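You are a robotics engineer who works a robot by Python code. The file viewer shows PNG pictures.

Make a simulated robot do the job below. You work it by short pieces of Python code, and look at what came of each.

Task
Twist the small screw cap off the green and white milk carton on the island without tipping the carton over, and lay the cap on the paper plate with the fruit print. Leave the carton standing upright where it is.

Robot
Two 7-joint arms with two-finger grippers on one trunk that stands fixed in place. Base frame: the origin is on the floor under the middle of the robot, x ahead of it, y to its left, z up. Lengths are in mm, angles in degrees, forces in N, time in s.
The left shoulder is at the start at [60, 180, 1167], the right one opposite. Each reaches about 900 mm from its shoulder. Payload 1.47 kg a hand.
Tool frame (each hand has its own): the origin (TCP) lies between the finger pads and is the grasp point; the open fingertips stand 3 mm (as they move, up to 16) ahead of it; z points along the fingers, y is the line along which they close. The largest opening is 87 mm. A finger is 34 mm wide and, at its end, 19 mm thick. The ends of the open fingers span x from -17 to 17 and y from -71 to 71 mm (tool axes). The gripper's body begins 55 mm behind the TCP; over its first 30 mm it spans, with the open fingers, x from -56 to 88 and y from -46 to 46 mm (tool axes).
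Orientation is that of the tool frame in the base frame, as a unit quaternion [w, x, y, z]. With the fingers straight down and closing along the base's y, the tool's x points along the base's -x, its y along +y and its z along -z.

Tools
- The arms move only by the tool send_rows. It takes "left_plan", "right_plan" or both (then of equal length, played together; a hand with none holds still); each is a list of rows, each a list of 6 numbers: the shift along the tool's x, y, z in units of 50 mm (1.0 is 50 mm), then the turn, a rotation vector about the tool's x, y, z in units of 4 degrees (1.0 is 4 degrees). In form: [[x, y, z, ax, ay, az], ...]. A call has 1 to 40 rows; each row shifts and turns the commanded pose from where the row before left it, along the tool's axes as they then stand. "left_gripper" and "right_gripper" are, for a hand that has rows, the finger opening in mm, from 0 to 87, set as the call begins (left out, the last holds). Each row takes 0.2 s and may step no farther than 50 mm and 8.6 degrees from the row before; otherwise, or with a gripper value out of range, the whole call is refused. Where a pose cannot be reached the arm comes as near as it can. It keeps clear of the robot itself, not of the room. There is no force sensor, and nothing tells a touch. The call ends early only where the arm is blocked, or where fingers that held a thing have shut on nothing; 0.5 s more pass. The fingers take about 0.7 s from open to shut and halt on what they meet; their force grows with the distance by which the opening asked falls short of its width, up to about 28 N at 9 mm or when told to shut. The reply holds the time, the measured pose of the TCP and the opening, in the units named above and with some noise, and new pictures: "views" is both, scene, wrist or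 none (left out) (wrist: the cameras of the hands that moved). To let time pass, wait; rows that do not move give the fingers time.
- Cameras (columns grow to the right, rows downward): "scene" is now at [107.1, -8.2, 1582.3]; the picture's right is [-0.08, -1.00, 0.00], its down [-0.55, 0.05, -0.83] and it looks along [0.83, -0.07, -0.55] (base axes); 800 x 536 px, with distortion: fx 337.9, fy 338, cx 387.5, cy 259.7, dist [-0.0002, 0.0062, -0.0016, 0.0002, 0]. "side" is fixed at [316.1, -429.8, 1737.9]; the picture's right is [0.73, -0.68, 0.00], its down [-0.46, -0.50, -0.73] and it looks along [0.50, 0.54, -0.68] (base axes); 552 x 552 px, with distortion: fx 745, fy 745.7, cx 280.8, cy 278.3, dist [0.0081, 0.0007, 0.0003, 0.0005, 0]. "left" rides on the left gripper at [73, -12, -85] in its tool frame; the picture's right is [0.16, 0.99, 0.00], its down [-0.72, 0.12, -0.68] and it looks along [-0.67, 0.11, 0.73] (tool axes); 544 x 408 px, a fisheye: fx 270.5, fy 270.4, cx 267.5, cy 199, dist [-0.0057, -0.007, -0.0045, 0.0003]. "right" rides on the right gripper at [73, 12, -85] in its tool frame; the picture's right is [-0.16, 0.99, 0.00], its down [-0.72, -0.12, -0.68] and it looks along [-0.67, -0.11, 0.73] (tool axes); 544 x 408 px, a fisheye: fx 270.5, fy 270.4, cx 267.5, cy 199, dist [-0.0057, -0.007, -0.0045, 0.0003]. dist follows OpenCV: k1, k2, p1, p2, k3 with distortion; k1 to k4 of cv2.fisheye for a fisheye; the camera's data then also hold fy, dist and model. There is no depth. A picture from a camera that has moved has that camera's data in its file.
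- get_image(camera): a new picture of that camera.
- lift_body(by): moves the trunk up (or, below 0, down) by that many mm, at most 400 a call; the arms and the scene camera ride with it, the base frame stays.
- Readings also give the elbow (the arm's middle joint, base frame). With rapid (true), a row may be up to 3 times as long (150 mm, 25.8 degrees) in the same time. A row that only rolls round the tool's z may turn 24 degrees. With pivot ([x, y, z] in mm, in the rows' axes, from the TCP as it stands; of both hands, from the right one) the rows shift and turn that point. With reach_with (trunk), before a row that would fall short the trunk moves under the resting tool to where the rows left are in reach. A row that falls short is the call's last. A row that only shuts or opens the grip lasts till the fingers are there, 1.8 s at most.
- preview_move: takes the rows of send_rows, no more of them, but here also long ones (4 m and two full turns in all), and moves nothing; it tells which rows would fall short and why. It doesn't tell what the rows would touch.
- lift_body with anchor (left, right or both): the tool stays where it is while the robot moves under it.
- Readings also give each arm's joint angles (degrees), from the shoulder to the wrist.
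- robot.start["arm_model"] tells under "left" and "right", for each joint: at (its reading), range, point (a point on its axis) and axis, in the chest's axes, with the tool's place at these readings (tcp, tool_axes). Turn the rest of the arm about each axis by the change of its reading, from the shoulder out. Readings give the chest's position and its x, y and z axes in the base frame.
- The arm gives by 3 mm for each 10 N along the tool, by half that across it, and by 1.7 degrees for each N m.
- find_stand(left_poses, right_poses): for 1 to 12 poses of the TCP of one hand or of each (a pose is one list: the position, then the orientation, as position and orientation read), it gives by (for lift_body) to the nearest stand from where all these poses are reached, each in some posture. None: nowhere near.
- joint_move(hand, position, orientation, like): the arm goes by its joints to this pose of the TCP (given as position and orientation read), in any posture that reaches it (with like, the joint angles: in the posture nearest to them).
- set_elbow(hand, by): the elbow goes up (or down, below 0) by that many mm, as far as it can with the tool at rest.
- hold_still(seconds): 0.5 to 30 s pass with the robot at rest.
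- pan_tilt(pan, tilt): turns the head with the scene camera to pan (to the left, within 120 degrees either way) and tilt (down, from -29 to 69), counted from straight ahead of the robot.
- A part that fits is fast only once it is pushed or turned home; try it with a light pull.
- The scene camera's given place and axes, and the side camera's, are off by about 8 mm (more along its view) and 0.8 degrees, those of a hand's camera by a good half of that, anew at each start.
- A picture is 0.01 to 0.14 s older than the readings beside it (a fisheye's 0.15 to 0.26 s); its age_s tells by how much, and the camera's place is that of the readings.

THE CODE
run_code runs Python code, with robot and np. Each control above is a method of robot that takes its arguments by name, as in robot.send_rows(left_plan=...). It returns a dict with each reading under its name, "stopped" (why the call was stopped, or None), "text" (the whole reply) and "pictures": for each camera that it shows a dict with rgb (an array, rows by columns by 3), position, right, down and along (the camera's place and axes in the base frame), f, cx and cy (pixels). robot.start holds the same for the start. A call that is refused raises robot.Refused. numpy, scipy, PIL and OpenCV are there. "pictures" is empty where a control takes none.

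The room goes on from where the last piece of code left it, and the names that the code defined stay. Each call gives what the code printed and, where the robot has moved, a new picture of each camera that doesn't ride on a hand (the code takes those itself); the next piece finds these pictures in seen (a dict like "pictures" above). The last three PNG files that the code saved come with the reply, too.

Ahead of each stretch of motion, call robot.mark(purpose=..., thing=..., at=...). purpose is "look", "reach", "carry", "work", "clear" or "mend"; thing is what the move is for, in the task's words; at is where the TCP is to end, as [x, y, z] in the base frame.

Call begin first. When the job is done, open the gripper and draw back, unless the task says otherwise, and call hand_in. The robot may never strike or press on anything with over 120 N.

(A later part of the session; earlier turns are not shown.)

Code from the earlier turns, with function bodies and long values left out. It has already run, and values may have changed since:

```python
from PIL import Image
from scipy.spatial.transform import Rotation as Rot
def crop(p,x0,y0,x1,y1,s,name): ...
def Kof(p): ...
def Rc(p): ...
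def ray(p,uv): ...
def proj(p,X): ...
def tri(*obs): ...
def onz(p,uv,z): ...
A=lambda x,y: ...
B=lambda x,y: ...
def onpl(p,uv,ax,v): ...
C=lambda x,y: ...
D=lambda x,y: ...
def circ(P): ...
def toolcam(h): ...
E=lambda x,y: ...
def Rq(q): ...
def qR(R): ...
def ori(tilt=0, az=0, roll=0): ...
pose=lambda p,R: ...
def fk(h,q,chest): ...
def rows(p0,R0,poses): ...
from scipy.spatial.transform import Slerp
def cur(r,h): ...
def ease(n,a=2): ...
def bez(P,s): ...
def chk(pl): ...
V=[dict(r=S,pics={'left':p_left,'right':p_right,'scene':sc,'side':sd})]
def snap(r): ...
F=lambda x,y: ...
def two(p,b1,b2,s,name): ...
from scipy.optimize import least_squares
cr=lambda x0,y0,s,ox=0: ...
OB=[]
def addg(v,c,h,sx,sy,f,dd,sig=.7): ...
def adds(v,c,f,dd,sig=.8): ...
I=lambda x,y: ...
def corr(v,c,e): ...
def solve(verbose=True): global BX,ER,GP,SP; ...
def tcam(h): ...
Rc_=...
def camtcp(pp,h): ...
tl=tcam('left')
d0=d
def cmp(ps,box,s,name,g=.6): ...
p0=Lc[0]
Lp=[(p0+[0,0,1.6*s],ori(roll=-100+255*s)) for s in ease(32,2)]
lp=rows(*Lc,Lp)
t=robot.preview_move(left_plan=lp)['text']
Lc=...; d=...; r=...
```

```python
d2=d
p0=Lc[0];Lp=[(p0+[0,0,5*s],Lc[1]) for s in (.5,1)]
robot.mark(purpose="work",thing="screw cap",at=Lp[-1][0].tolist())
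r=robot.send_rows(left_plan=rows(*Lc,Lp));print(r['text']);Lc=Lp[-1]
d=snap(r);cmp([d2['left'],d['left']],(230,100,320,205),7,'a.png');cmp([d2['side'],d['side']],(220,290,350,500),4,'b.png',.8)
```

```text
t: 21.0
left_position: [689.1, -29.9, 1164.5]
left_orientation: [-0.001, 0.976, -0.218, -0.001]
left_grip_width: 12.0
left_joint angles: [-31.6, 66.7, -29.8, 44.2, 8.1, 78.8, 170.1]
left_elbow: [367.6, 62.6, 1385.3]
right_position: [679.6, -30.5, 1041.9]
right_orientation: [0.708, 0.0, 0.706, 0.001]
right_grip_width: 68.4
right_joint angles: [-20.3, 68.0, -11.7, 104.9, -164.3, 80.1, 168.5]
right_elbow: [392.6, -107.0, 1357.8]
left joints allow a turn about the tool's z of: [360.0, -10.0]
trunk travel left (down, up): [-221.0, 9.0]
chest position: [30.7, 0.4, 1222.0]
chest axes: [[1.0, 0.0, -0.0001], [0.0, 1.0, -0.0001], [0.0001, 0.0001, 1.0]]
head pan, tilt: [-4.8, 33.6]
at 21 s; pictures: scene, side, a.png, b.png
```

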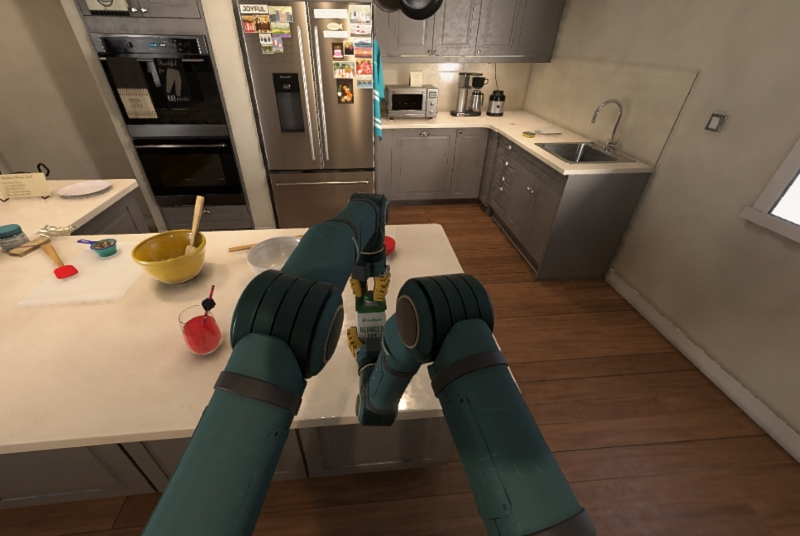

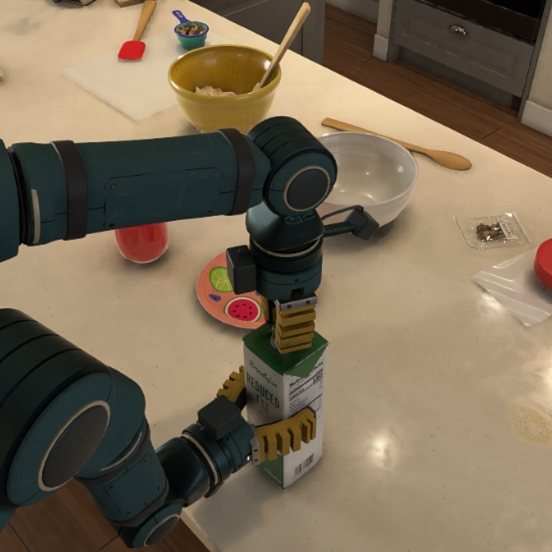

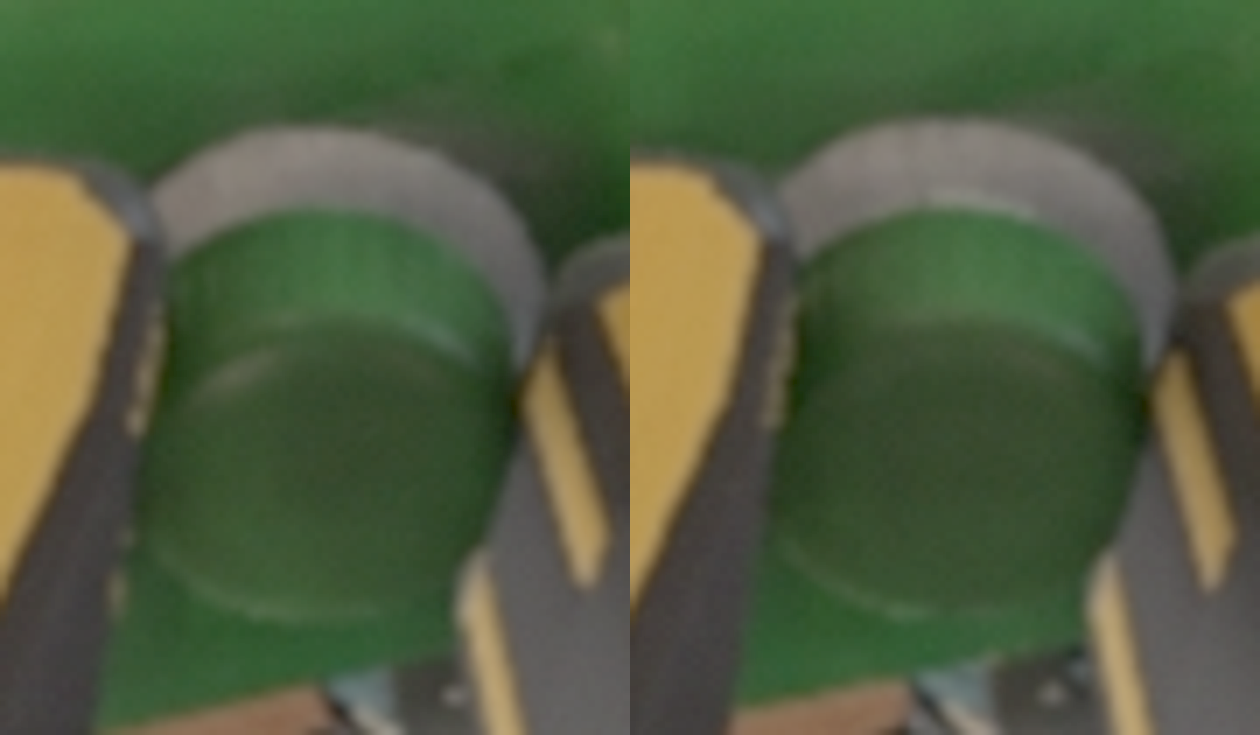

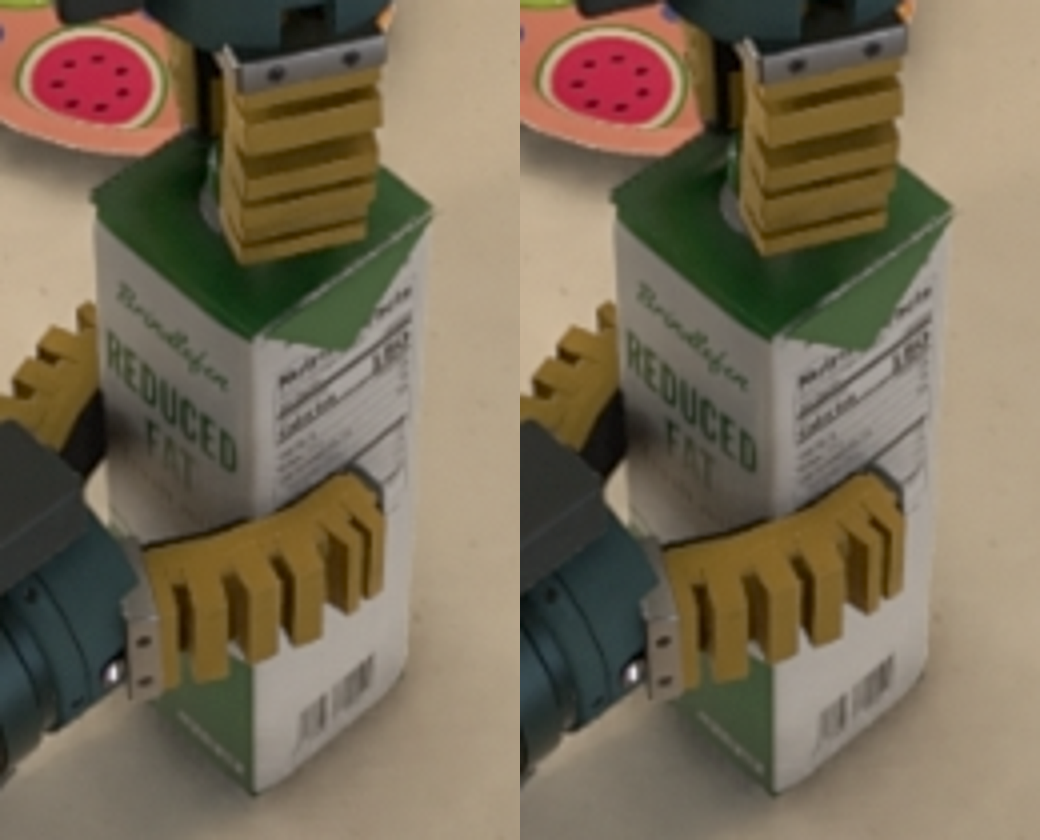

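```python
import time;time.sleep(.5)
d3=snap(r);cmp([d2['left'],d3['left']],(230,100,320,205),7,'a.png');cmp([d0['scene'],d2['scene'],d3['scene']],(348,275,394,320),10,'b.png',.7)
print(d3['left']['age_s'],camtcp(d3['left'],'left')[0],camtcp(d2['left'],'left')[0],Lc[0])
for z in [20,22,24,27]:print(z,(proj(tl,[16,0,z])-[230,100]+.5)*7)
```

```text
0.198 [ 689.87  -29.59 1164.  ] [ 689.71  -30.95 1161.63] [ 689.57  -30.88 1164.14]
20 [[363.33 151.75]]
22 [[361.78 137.83]]
24 [[360.27 124.32]]
27 [[358.07 104.77]]
at 21 s; pictures: a.png, b.png
```

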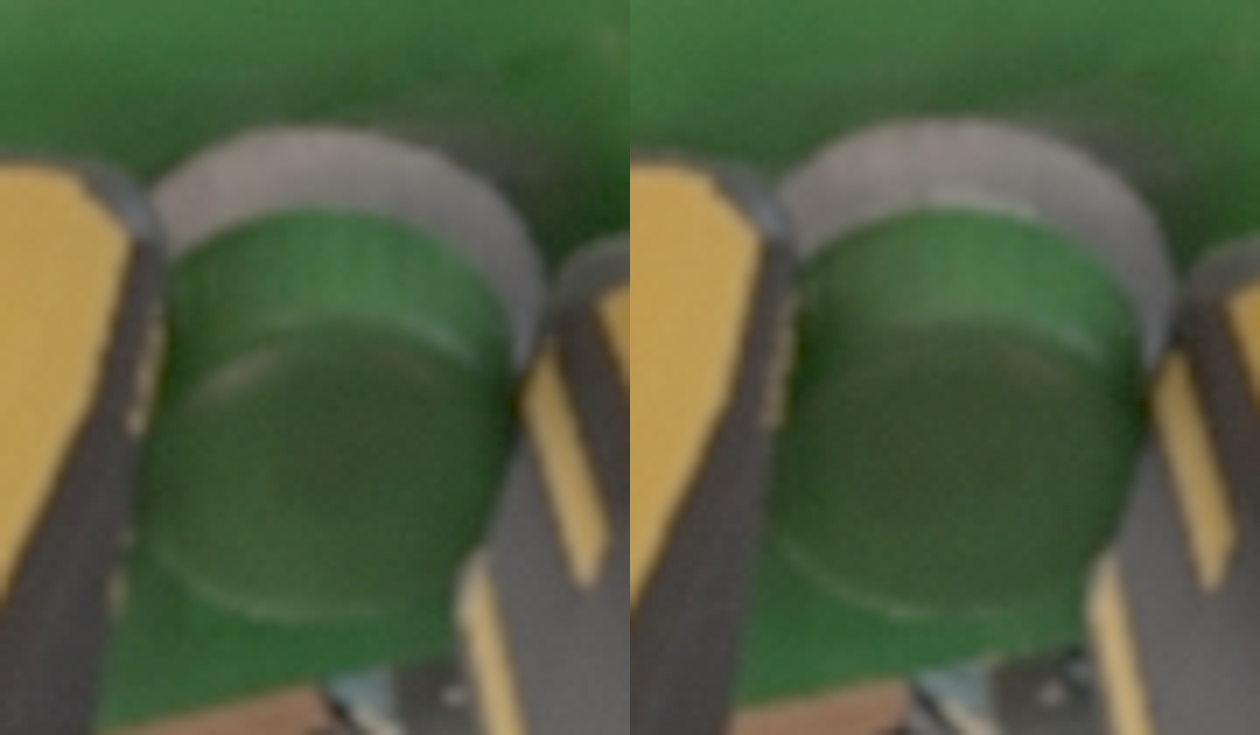

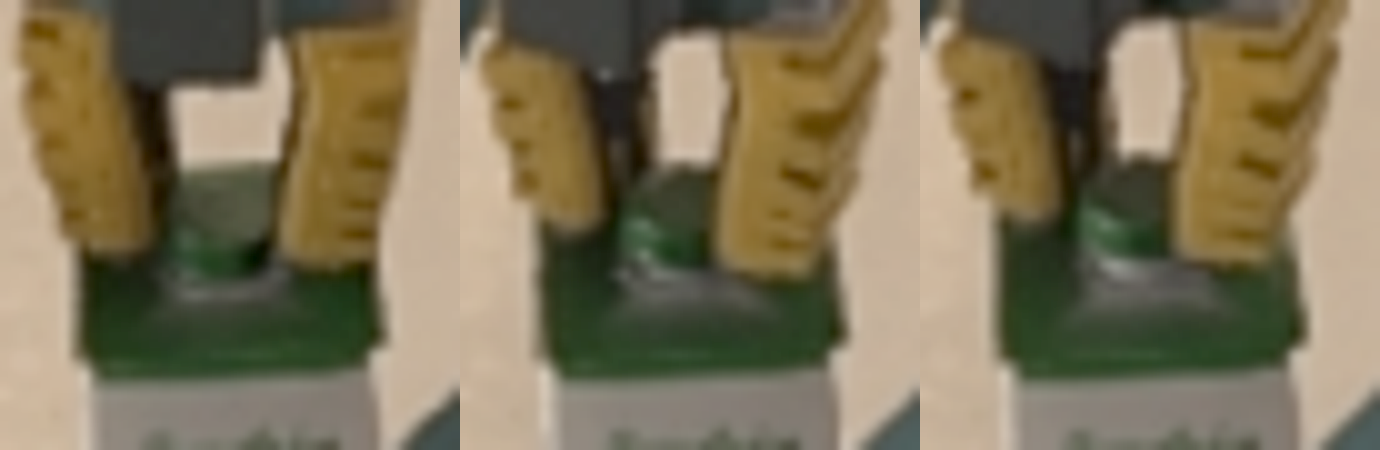

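```python
p0=Lc[0];Lp=[(p0+[0,0,7*s],Lc[1]) for s in (.5,1)]
robot.mark(purpose="work",thing="screw cap",at=Lp[-1][0].tolist())
r=robot.send_rows(left_plan=rows(*Lc,Lp));print(r['text']);Lc=Lp[-1]
d=snap(r);cmp([d3['left'],d['left']],(230,100,320,205),7,'a.png');cmp([d3['scene'],d['scene']],(348,270,394,320),10,'b.png',.7)
```

```text
t: 21.7
left_position: [689.8, -29.8, 1171.1]
left_orientation: [-0.001, 0.976, -0.218, -0.001]
left_grip_width: 12.0
left_joint angles: [-31.5, 66.6, -29.9, 43.1, 8.1, 80.0, 170.1]
left_elbow: [365.0, 61.3, 1386.9]
right_position: [679.6, -30.6, 1041.9]
right_orientation: [0.708, 0.0, 0.706, 0.001]
right_grip_width: 68.4
right_joint angles: [-20.3, 68.0, -11.7, 105.0, -164.3, 80.0, 168.5]
right_elbow: [392.6, -107.0, 1357.8]
left joints allow a turn about the tool's z of: [360.0, -10.0]
trunk travel left (down, up): [-221.0, 9.0]
chest position: [30.7, 0.4, 1222.0]
chest axes: [[1.0, 0.0, -0.0001], [0.0, 1.0, -0.0001], [0.0001, 0.0001, 1.0]]
head pan, tilt: [-4.8, 33.6]
at 22 s; pictures: scene, side, a.png, b.png
```

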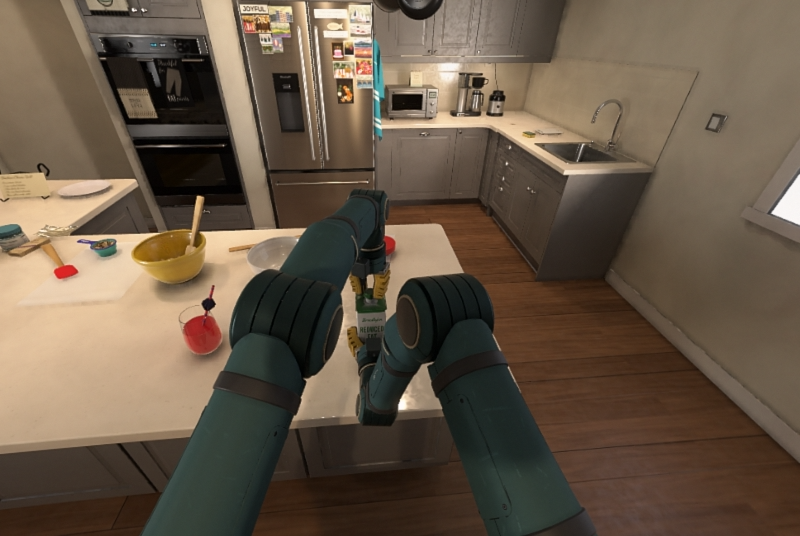

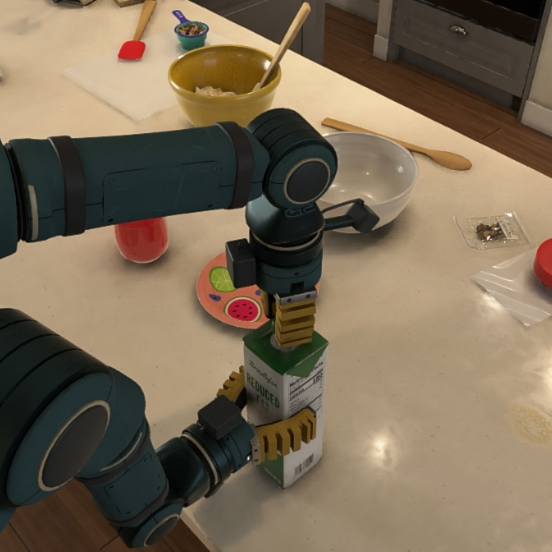

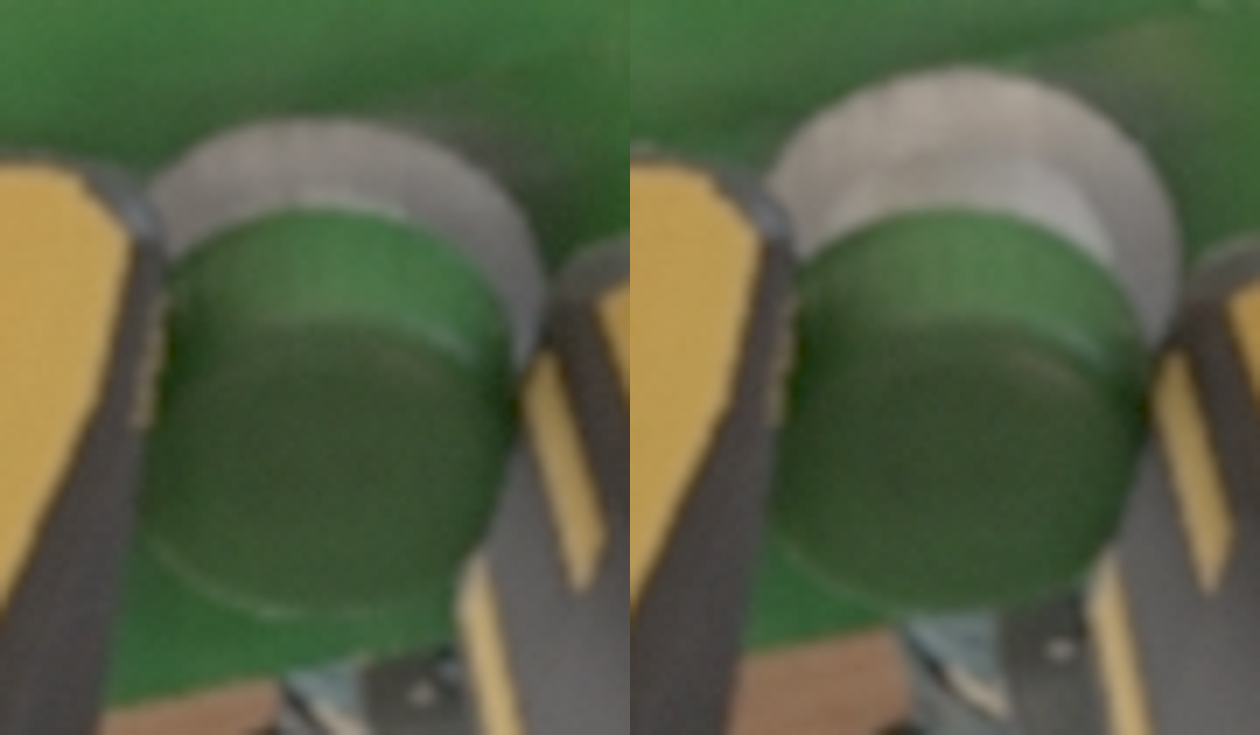

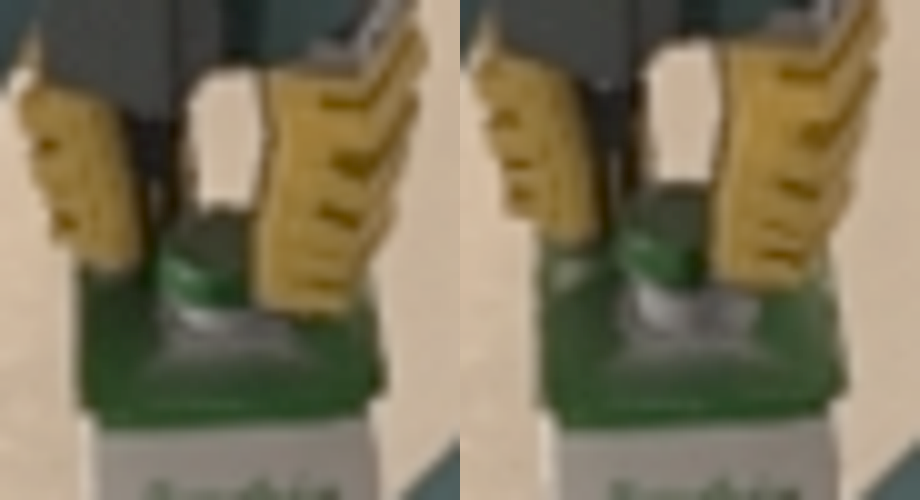

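```python
i2=[i for i,v in enumerate(V) if v['pics'] is d2][0]
cl=corr(i2,'left',ER['left']);cs=corr(0,'side',ER['side']);cc=corr(0,'scene',ER['scene'])
for n,a,b in [('bm',(119,50),(426,373)),('mn',(154,91),(316,484)),('lime',(86,120),(215,308)),('bf',(57,86),(310,199))]:print(n,tri((cl,F(*a)),(cs,D(*b))),SP[n])
for z in [925,930]:
    print(z,circ([onz(cs,D(*q),z) for q in [(80,240),(200,140),(420,88),(620,135),(740,230),(775,320),(740,440),(660,520),(350,592),(200,555),(100,480)]])[:2],circ([onz(cl,F(*q),z) for q in [(208,10),(205,85),(172,152),(115,181),(60,162),(32,110)]])[:2])
def intool(v,c,h):
    p=corr(v,c,ER[c]);t,R=cur(V[v]['r'],h);p['position']=R.inv().apply(p['position']-t)
    for k in('right','down','along'):p[k]=R.inv().apply(p[k])
    return p
print('box',tri((intool(3,'side','left'),cr(200,240,5)(250,230)),(intool(2,'side','left'),cr(165,170,5)(525,262))))
print('glass',onz(cs,(142,250),912))
RP=ori(32,-8,180);P=np.array([850,218,922.])-RP.apply([0,0,18]);print(P)
H=P+[-6,0,35]
n=18;ss=ease(n,3);sl=Slerp([0,1],Rot.concatenate([Lc[1],RP]))
sm=lambda x:(lambda u:u*u*(3-2*u))(min(1,max(0,x)))
Lp=[(bez([Lc[0],Lc[0]+[0,0,70],[720,150,1210],[820,218,1080],H],s),sl(sm((s-.08)/.85))) for s in ss]
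Rp=[Rc_]*5+[(bez([Rc_[0],[600,-29.6,1040],[560,-70,1060]],s),Rc_[1]) for s in ease(n-5,3)]
lp,rp=rows(*Lc,Lp),rows(*Rc_,Rp);print(chk(lp),chk(rp));print(np.array([p for p,_ in Lp]).round())
print(robot.preview_move(left_plan=lp,right_plan=rp)['text'])
print(robot.preview_move(left_plan=rows(*Lc,Lp+[(P+[0,0,-4],RP)]))['text'])
```

```text
bm (array([844.1, 188.9, 952.8]), [np.float64(3.6), np.float64(3.6)]) [869.17 215.5  912.5 ]
mn (array([804.6, 185.7, 942.2]), [np.float64(3.0), np.float64(3.0)]) [821.73 204.51 912.27]
lime (array([818.7, 239.3, 956.3]), [np.float64(3.0), np.float64(3.0)]) [845.25 273.26 912.07]
bf (array([854.8, 242.9, 967. ]), [np.float64(1.4), np.float64(1.4)]) [890.39 286.54 914.48]
925 (array([869.4, 221.8]), np.float64(95.3)) (array([854.7, 233.5]), np.float64(97.0))
930 (array([865.9, 217.8]), np.float64(94.7)) (array([853.2, 229.2]), np.float64(95.5))
box (array([-55.2,  14.4, -71.2]), [np.float64(0.0), np.float64(0.0)])
glass [791.3 426.  912. ]
[840.55 219.33 937.26]
(18, np.float64(34.7), np.float64(4.2)) (18, np.float64(14.4), np.float64(0.0))
[[ 690.  -31. 1176.]
 [ 690.  -28. 1184.]
 [ 692.  -21. 1193.]
 [ 695.   -6. 1201.]
 [ 701.   14. 1204.]
 [ 709.   38. 1202.]
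 [ 718.   63. 1195.]
 [ 730.   89. 1183.]
 [ 743.  115. 1168.]
 [ 757.  139. 1149.]
 [ 771.  161. 1127.]
 [ 786.  179. 1101.]
 [ 800.  195. 1074.]
 [ 813.  207. 1046.]
 [ 824.  215. 1016.]
 [ 830.  218.  994.]
 [ 833.  219.  979.]
 [ 835.  219.  972.]]
every row is in reach
every row is in reach
at 22 s; pictures: scene, side
```

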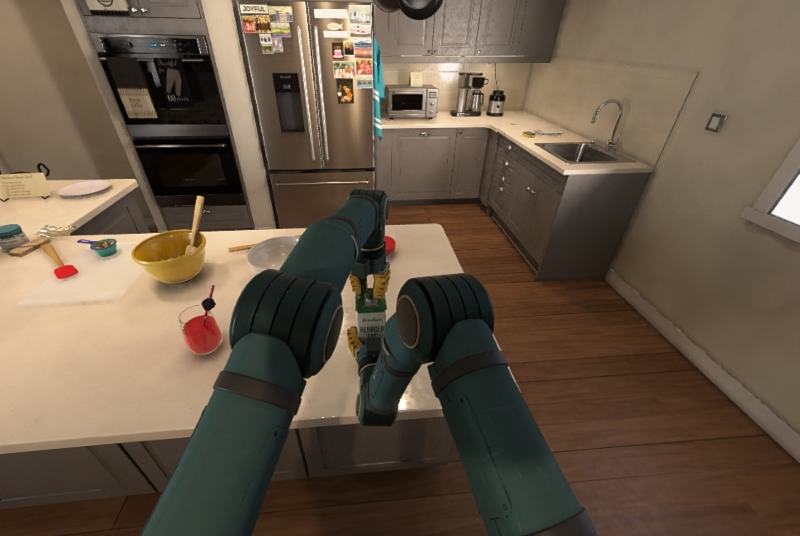

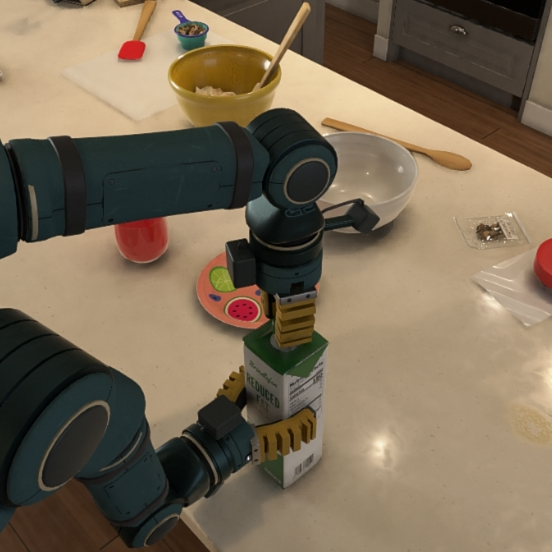

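```python
print((proj(cl,[SP[k] for k in ['bm','mn','lime','bf','bn']])+.5)*2)
print(camtcp(d2['left'],'left')[1].as_quat(),V[i2]['r']['left_orientation'],d2['left']['age_s'])
i3=len(V)-1;cl3=corr(i3,'left',ER['left'])
print((proj(cl3,[SP[k] for k in ['bm','mn','lime','bf','bn']])+.5)*6)
cmp([d2['left'],d['left']],(0,0,120,110),6,'a.png',1)
```

```text
[[122.77  29.17]
 [154.99  71.76]
 [ 88.1   94.92]
 [ 58.57  61.67]
 [119.8  122.92]]
[ 0.98 -0.22 -0.   -0.  ] [-0.001, 0.976, -0.218, -0.001] 0.211
[[398.18  78.28]
 [493.71 204.09]
 [293.05 271.53]
 [204.92 172.95]
 [387.67 354.23]]
at 22 s; pictures: a.png
```

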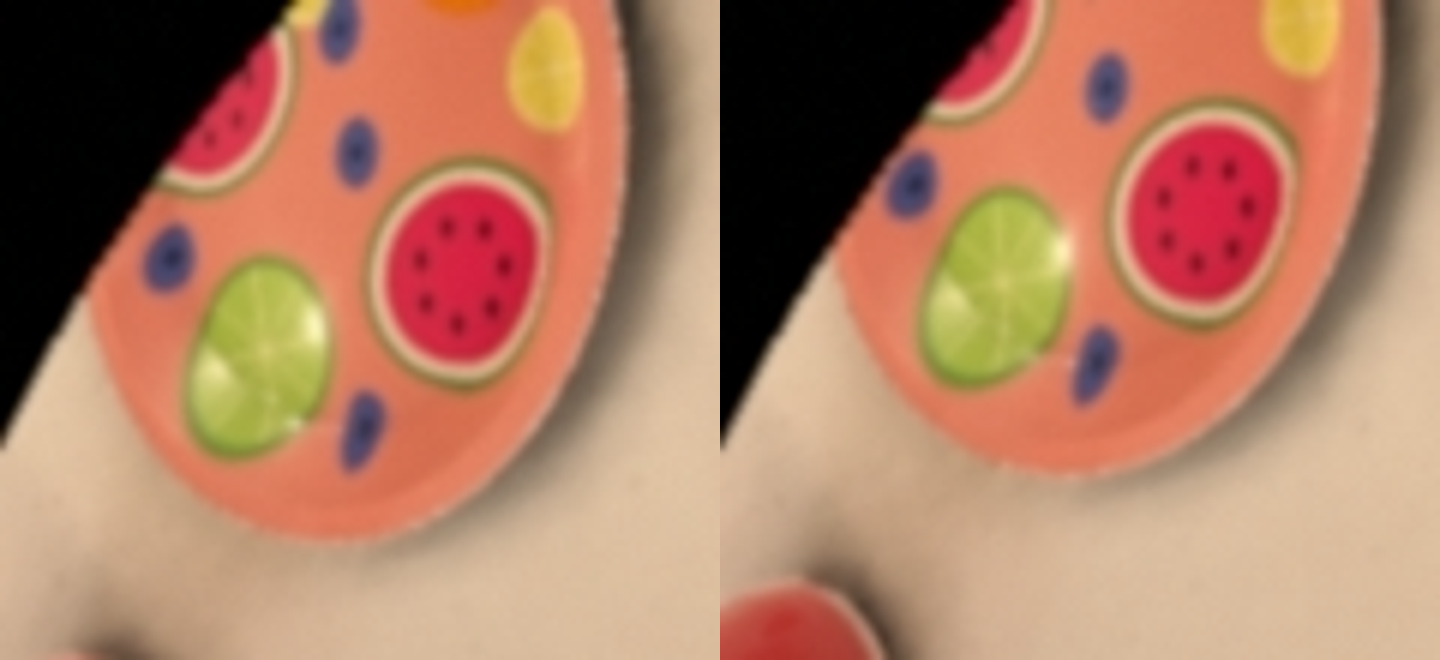

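```python
adds(i3,'left',cr(0,0,6,720),dict(bm=(1108,88),mn=(1205,212),lime=(1002,283),bf=(914,184),bn=(1098,362)))
robot.mark(purpose="carry",thing="screw cap to the paper plate",at=P.tolist())
r=robot.send_rows(left_plan=lp,right_plan=rp,right_gripper=87);print(r['text']);Lc,Rc_=Lp[-1],Rp[-1]
time.sleep(.4)
d=snap(r);crop(d['left'],0,0,544,408,2,'a.png');crop(d['side'],160,170,360,500,3,'b.png')
```

```text
t: 25.9
left_position: [834.9, 218.3, 974.5]
left_orientation: [0.018, 0.959, -0.067, 0.275]
left_grip_width: 12.0
left_joint angles: [-1.7, 77.2, -25.1, 41.3, 19.3, 31.0, 155.5]
left_elbow: [424.3, 197.4, 1267.0]
right_position: [560.1, -68.5, 1061.9]
right_orientation: [0.708, 0.004, 0.706, -0.001]
right_grip_width: 87.2
right_joint angles: [-21.4, 61.5, -11.8, 130.1, -164.1, 98.1, 173.0]
right_elbow: [377.1, -118.7, 1393.9]
left joints allow a turn about the tool's z of: [360.0, -20.0]
right joints allow a turn about the tool's z of: [0.0, -140.0]
trunk travel left (down, up): [-221.0, 9.0]
chest position: [29.6, 0.3, 1222.7]
chest axes: [[1.0, 0.0, -0.0001], [0.0, 1.0, 0.0001], [0.0001, -0.0001, 1.0]]
head pan, tilt: [-4.8, 33.6]
at 26 s; pictures: scene, side, a.png, b.png
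```

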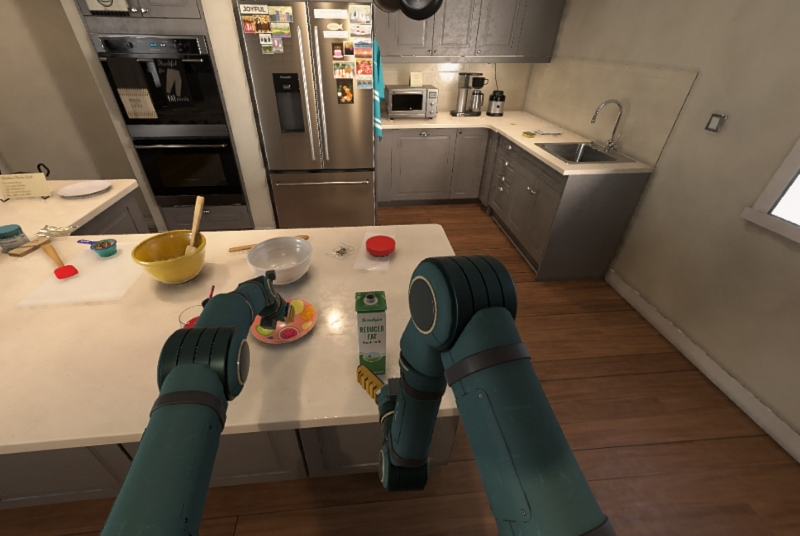

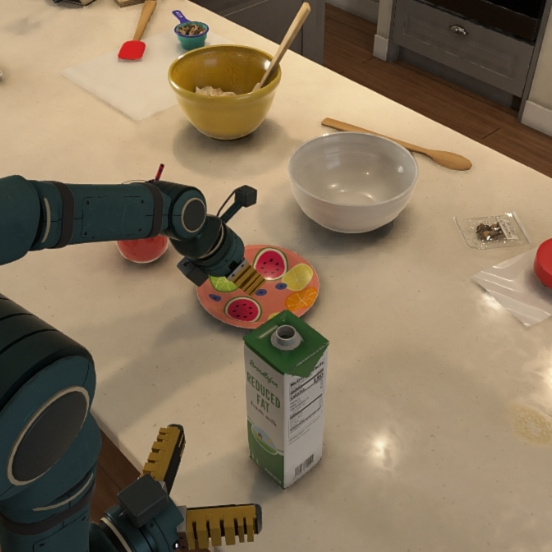

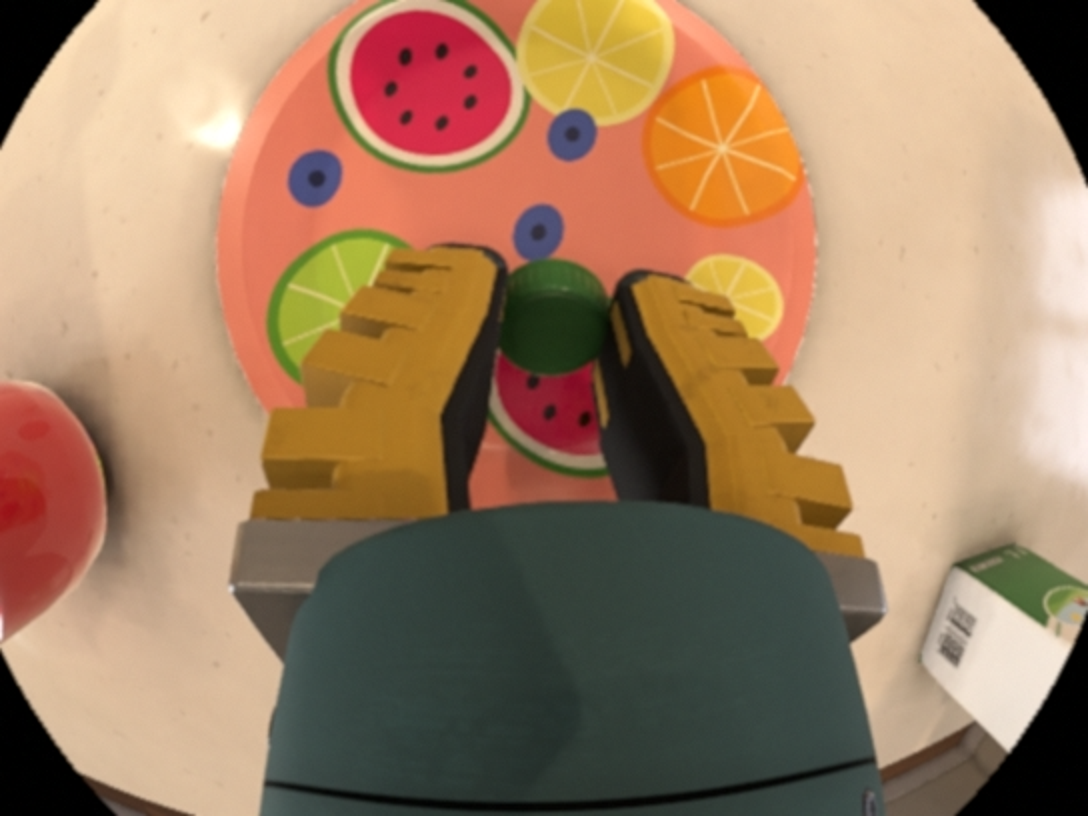

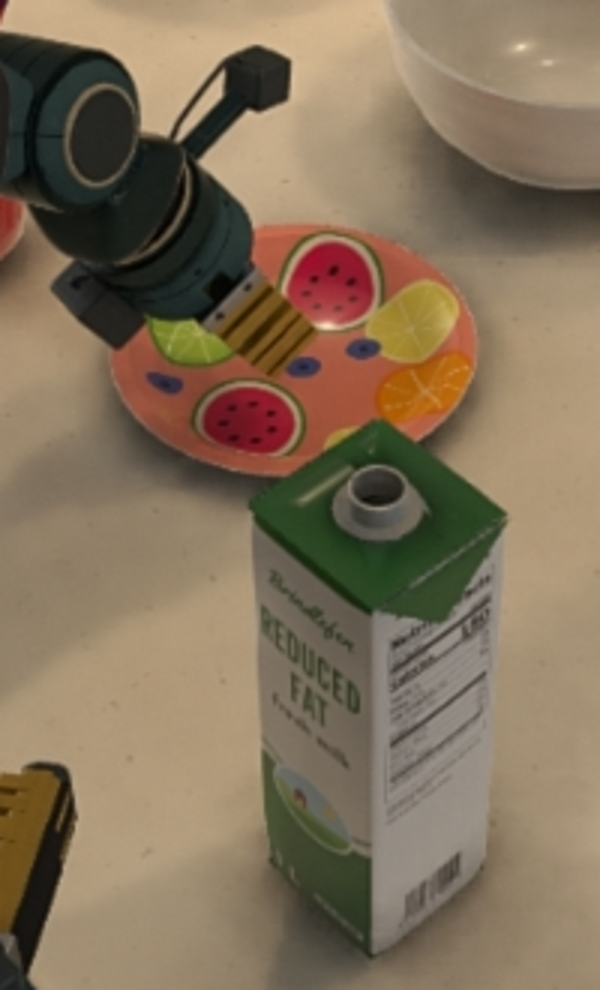

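```python
i4=len(V)-1
adds(i4,'left',F,dict(bm=(539,232),br=(572,134),bf=(317,179),mf=(432,87),lemon=(591,57),orange=(722,149),bFL=(1015,543),bBL=(955,566)))
OB[:]=[o for o in OB if not(o[0]==i4 and o[2][1] in('bFL','bBL'))]
adds(i4,'left',F,dict(bBR=(1015,543),bBL=(955,566),bFL=(921,660)),1.5)
adds(0,'side',D,dict(orange=(668,422),lemon=(646,298)),.6);adds(0,'scene',C,dict(orange=(876,503),lemon=(800,470)))
solve()
print(camtcp(d['left'],'left')[0],Lc[0])
for n_,q in [('cap edge',[-13.3,0,17.5]),('finger',[-15,20,17]),('rib',[-17,35,10]),('box',[-56,0,-70])]:print(n_,RP.apply(q))
```

```text
{'left': array([-3.91,  4.23,  1.21, -0.46,  0.17,  0.3 ]), 'right': array([-4.57, -5.7 , -5.19, -0.59,  0.25, -0.15]), 'scene': array([ 5.41,  5.03, -2.14,  0.06,  0.55, -0.38]), 'side': array([-1.81,  3.14, 11.4 , -0.16, -0.22, -0.19])}
box [ 690.63  -30.35   -0.11   65.23 1135.19  914.95 1150.47   63.77] [0.28 0.21 0.26 0.36 0.58 1.03 0.78 0.95]
{'K1': array([ 16.23,  74.31, -15.21]), 'K3': array([ 17.08,  64.28, -30.31]), 'K5': array([ 16.93,  49.57, -51.48]), 'K6': array([ 16.19,  41.96, -62.09]), 'M': array([ 19.16,  33.57, -73.53])}
{'berry': array([ 799.54,  381.27, 1057.13]), 'bf': array([888.05, 286.18, 918.18]), 'bm': array([868.11, 216.  , 914.97]), 'bn': array([804.38, 251.79, 919.18]), 'br': array([901.23, 204.99, 914.  ]), 'house': array([656.41, -24.87, 987.47]), 'lemon': array([930.01, 198.16, 915.03]), 'lime': array([843.07, 272.96, 915.72]), 'mf': array([916.39, 249.5 , 918.91]), 'mn': array([820.28, 204.66, 914.98]), 'orange': array([898.41, 156.01, 920.64]), 'sun': array([655.9 , -41.28, 993.98]), 'sw': array([ 1890.6 , -1968.4 ,  1251.82])}
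rms 0.7088784512434694
(0, 'side', ('s', 'tFR')) [-0.22  2.78]
(2, 'right', ('s', 'house')) [-4.1   0.45]
(2, 'right', ('s', 'sun')) [-4.03  0.88]
[836.46 218.35 974.67] [834.55 219.33 972.26]
cap edge [ -1.99   0.28 -21.89]
finger [ -6.46 -19.29 -22.37]
rib [-13.9  -33.39 -17.49]
box [-83.76  11.77  29.69]
at 26 s; pictures: none, as the robot has not moved
```

```python
P2=np.array([840,219.3,936.3])
Lp=[(bez([Lc[0],P2],s),RP) for s in (.25,.55,.8,.94,1)]
robot.mark(purpose="carry",thing="screw cap to the paper plate",at=P2.tolist())
r=robot.send_rows(left_plan=rows(*Lc,Lp));print(r['text']);Lc=Lp[-1]
time.sleep(.4)
d=snap(r);crop(d['left'],0,0,544,408,2,'a.png');crop(d['side'],170,220,330,340,6,'b.png')
```

```text
t: 27.2
left_position: [840.6, 219.9, 942.0]
left_orientation: [0.017, 0.959, -0.067, 0.276]
left_grip_width: 13.1
left_joint angles: [0.8, 83.2, -25.4, 33.4, 19.5, 32.2, 156.1]
left_elbow: [424.1, 201.3, 1223.2]
right_position: [558.5, -68.3, 1061.9]
right_orientation: [0.708, 0.003, 0.706, -0.001]
right_grip_width: 87.2
right_joint angles: [-21.4, 61.5, -11.8, 130.1, -164.1, 98.1, 173.0]
right_elbow: [377.1, -118.7, 1393.9]
left joints allow a turn about the tool's z of: [350.0, -20.0]
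trunk travel left (down, up): [-221.0, 9.0]
chest position: [28.8, -0.3, 1222.8]
chest axes: [[1.0, 0.0, 0.0005], [0.0, 1.0, 0.0001], [-0.0005, -0.0001, 1.0]]
head pan, tilt: [-4.8, 33.6]
at 27 s; pictures: scene, side, a.png, b.png
```

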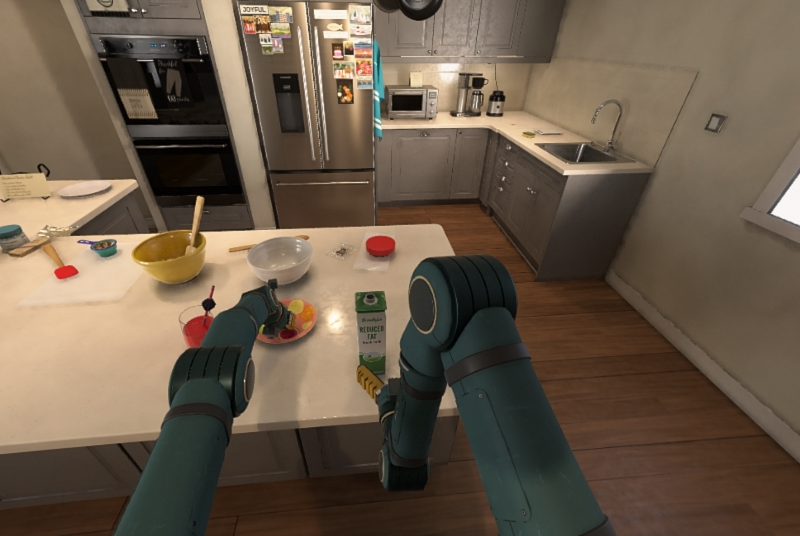

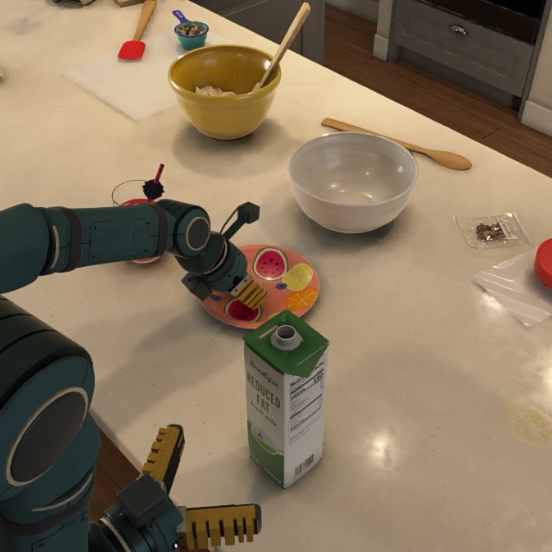

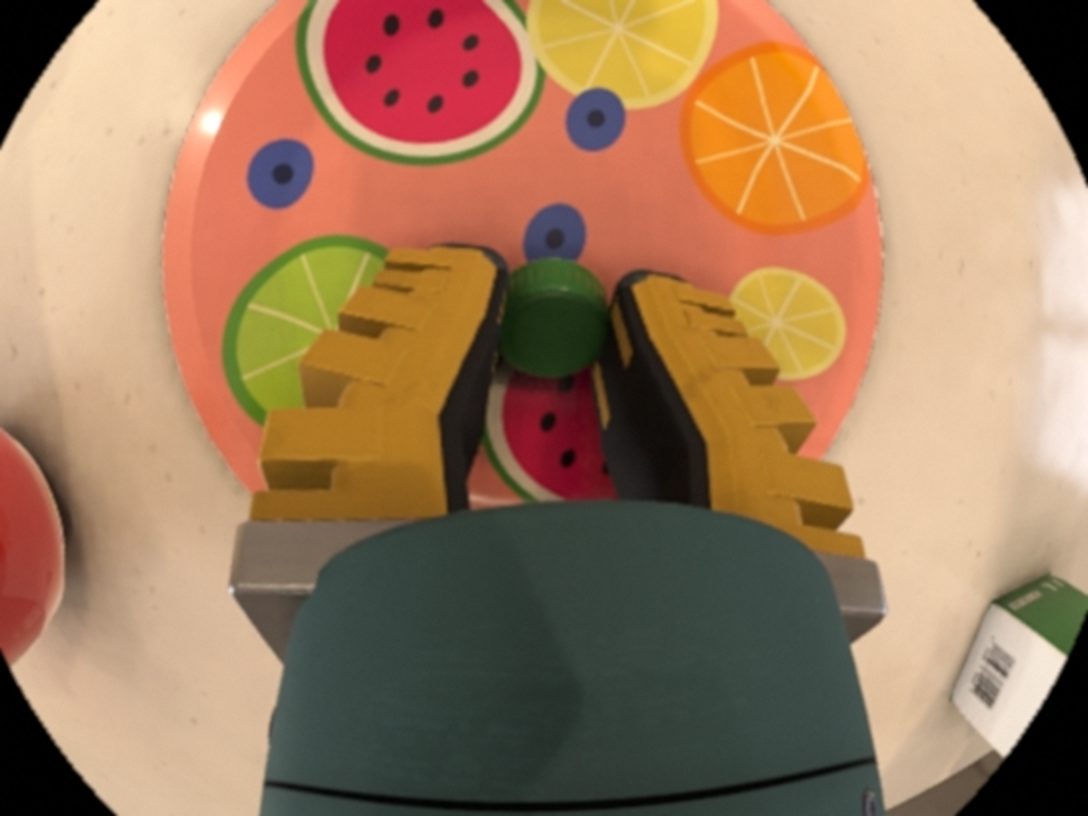

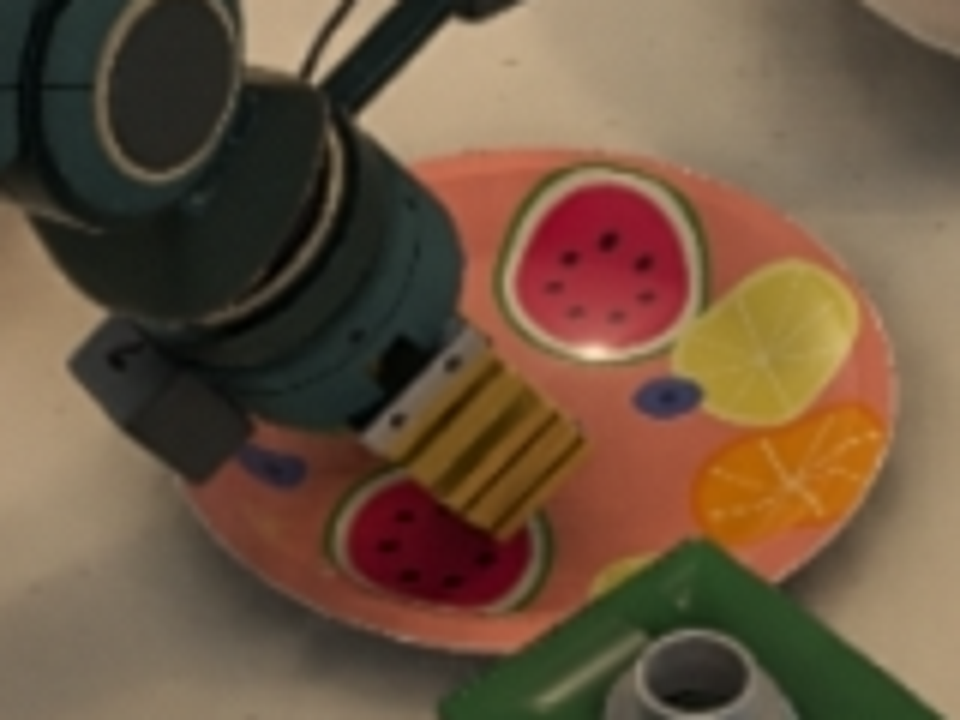

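```python
i5=len(V)-1
print(camtcp(d['left'],'left')[0]);print(fk('left',r['left_joint angles'],np.array(r['chest position']))[0],fk('left',V[i4]['r']['left_joint angles'],np.array(V[i4]['r']['chest position']))[0])
ob=dict(bm=(555,239),br=(596,118),bf=(283,174),mf=(425,61),lemon=(618,27),orange=(774,141))
cl=corr(i5,'left',ER['left'])
def rs(x):
    p=dict(cl);p['position']=cl['position']+x;return np.concatenate([proj(p,SP[k])[0]-F(*q) for k,q in ob.items()])
s=least_squares(rs,np.zeros(3));print(s.x,s.fun)
c4=corr(i4,'left',ER['left'])
for k,a in dict(bf=(317,179),orange=(722,149),lemon=(591,57)).items():print(k,tri((cl,F(*ob[k])),(c4,F(*a))))
cmp([V[i4]['pics']['left'],d['left']],(230,110,320,205),7,'a.png')
cmp([V[1]['pics']['side'],d['side']],(230,235,330,335),6,'b.png',1)
```

```text
[841.45 218.53 941.82]
[840.02 220.4  941.39] [834.81 218.57 974.43]
[-0.06  1.21 -0.03] [ 0.41 -0.11 -0.13  0.33  0.22  0.16 -0.39 -0.45 -0.14  0.04 -0.    0.01]
bf (array([891.2, 290.4, 905.1]), [np.float64(0.2), np.float64(0.2)])
orange (array([895.6, 160.3, 930. ]), [np.float64(0.2), np.float64(0.2)])
lemon (array([923.5, 200.4, 927.6]), [np.float64(0.5), np.float64(0.5)])
at 27 s; pictures: a.png, b.png
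```

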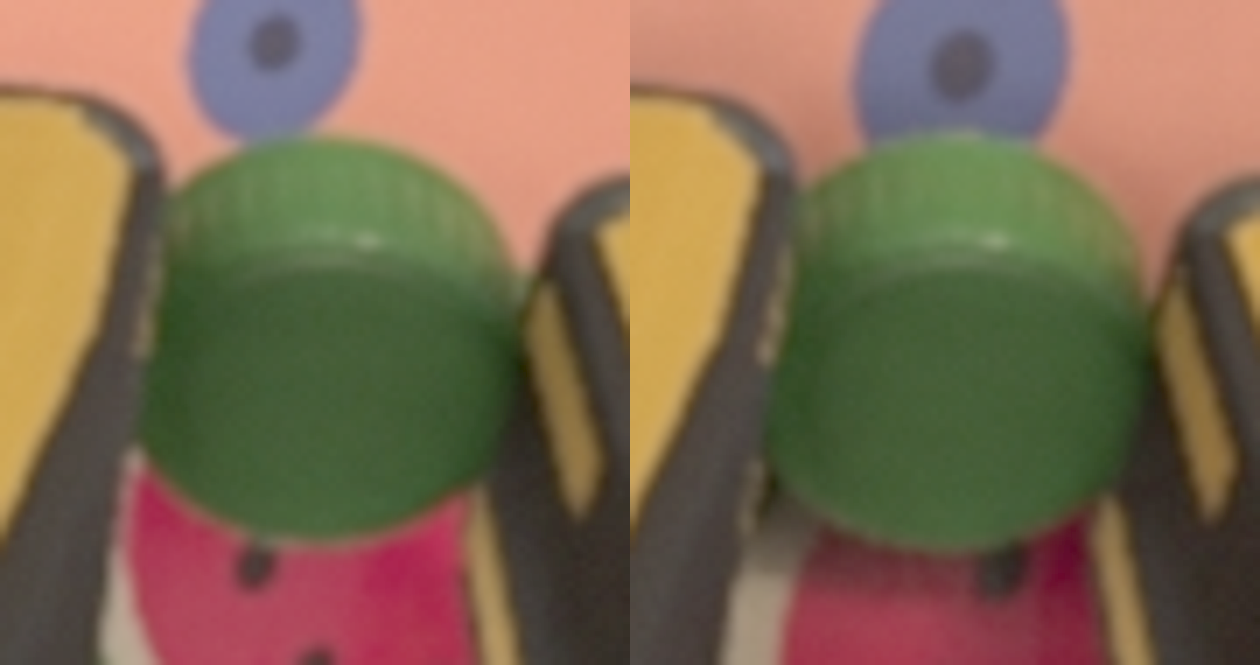

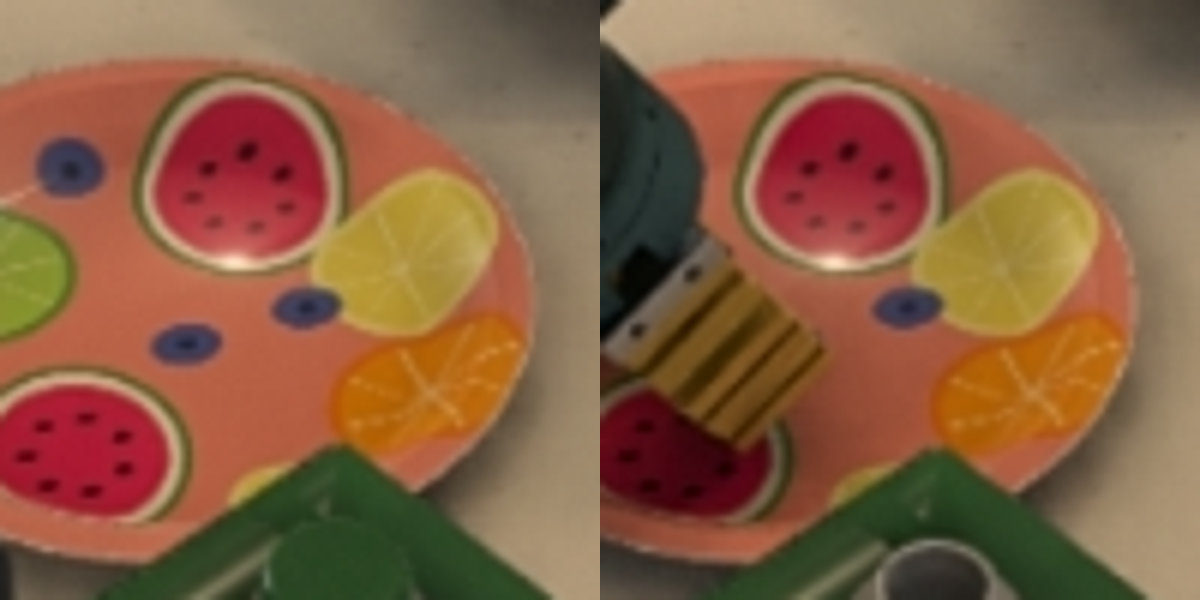

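```python
robot.mark(purpose="clear",thing="screw cap",at=[740,215,1090])
Lp=[(Lc[0]+[0,0,z],RP) for z in (2,3,3)]
r=robot.send_rows(left_plan=rows(*Lc,Lp),left_gripper=42);print(r['text']);Lc=Lp[-1]
time.sleep(.5)
d=snap(r);crop(d['left'],0,0,544,408,2,'a.png')
```

```text
t: 28.2
left_position: [839.5, 218.9, 940.9]
left_orientation: [0.017, 0.959, -0.067, 0.276]
left_grip_width: 43.7
left_joint angles: [0.6, 82.9, -25.2, 34.3, 19.6, 31.7, 155.9]
left_elbow: [424.4, 203.2, 1226.8]
right_position: [558.9, -68.1, 1061.7]
right_orientation: [0.708, 0.002, 0.706, -0.001]
right_grip_width: 87.2
right_joint angles: [-21.4, 61.5, -11.8, 130.1, -164.1, 98.1, 173.0]
right_elbow: [377.1, -118.7, 1393.9]
left joints allow a turn about the tool's z of: [350.0, -20.0]
trunk travel left (down, up): [-221.0, 9.0]
chest position: [29.3, -0.2, 1222.7]
chest axes: [[1.0, 0.0, 0.0], [0.0, 1.0, 0.0], [0.0, 0.0, 1.0]]
head pan, tilt: [-4.8, 33.6]
at 28 s; pictures: scene, side, a.png
```

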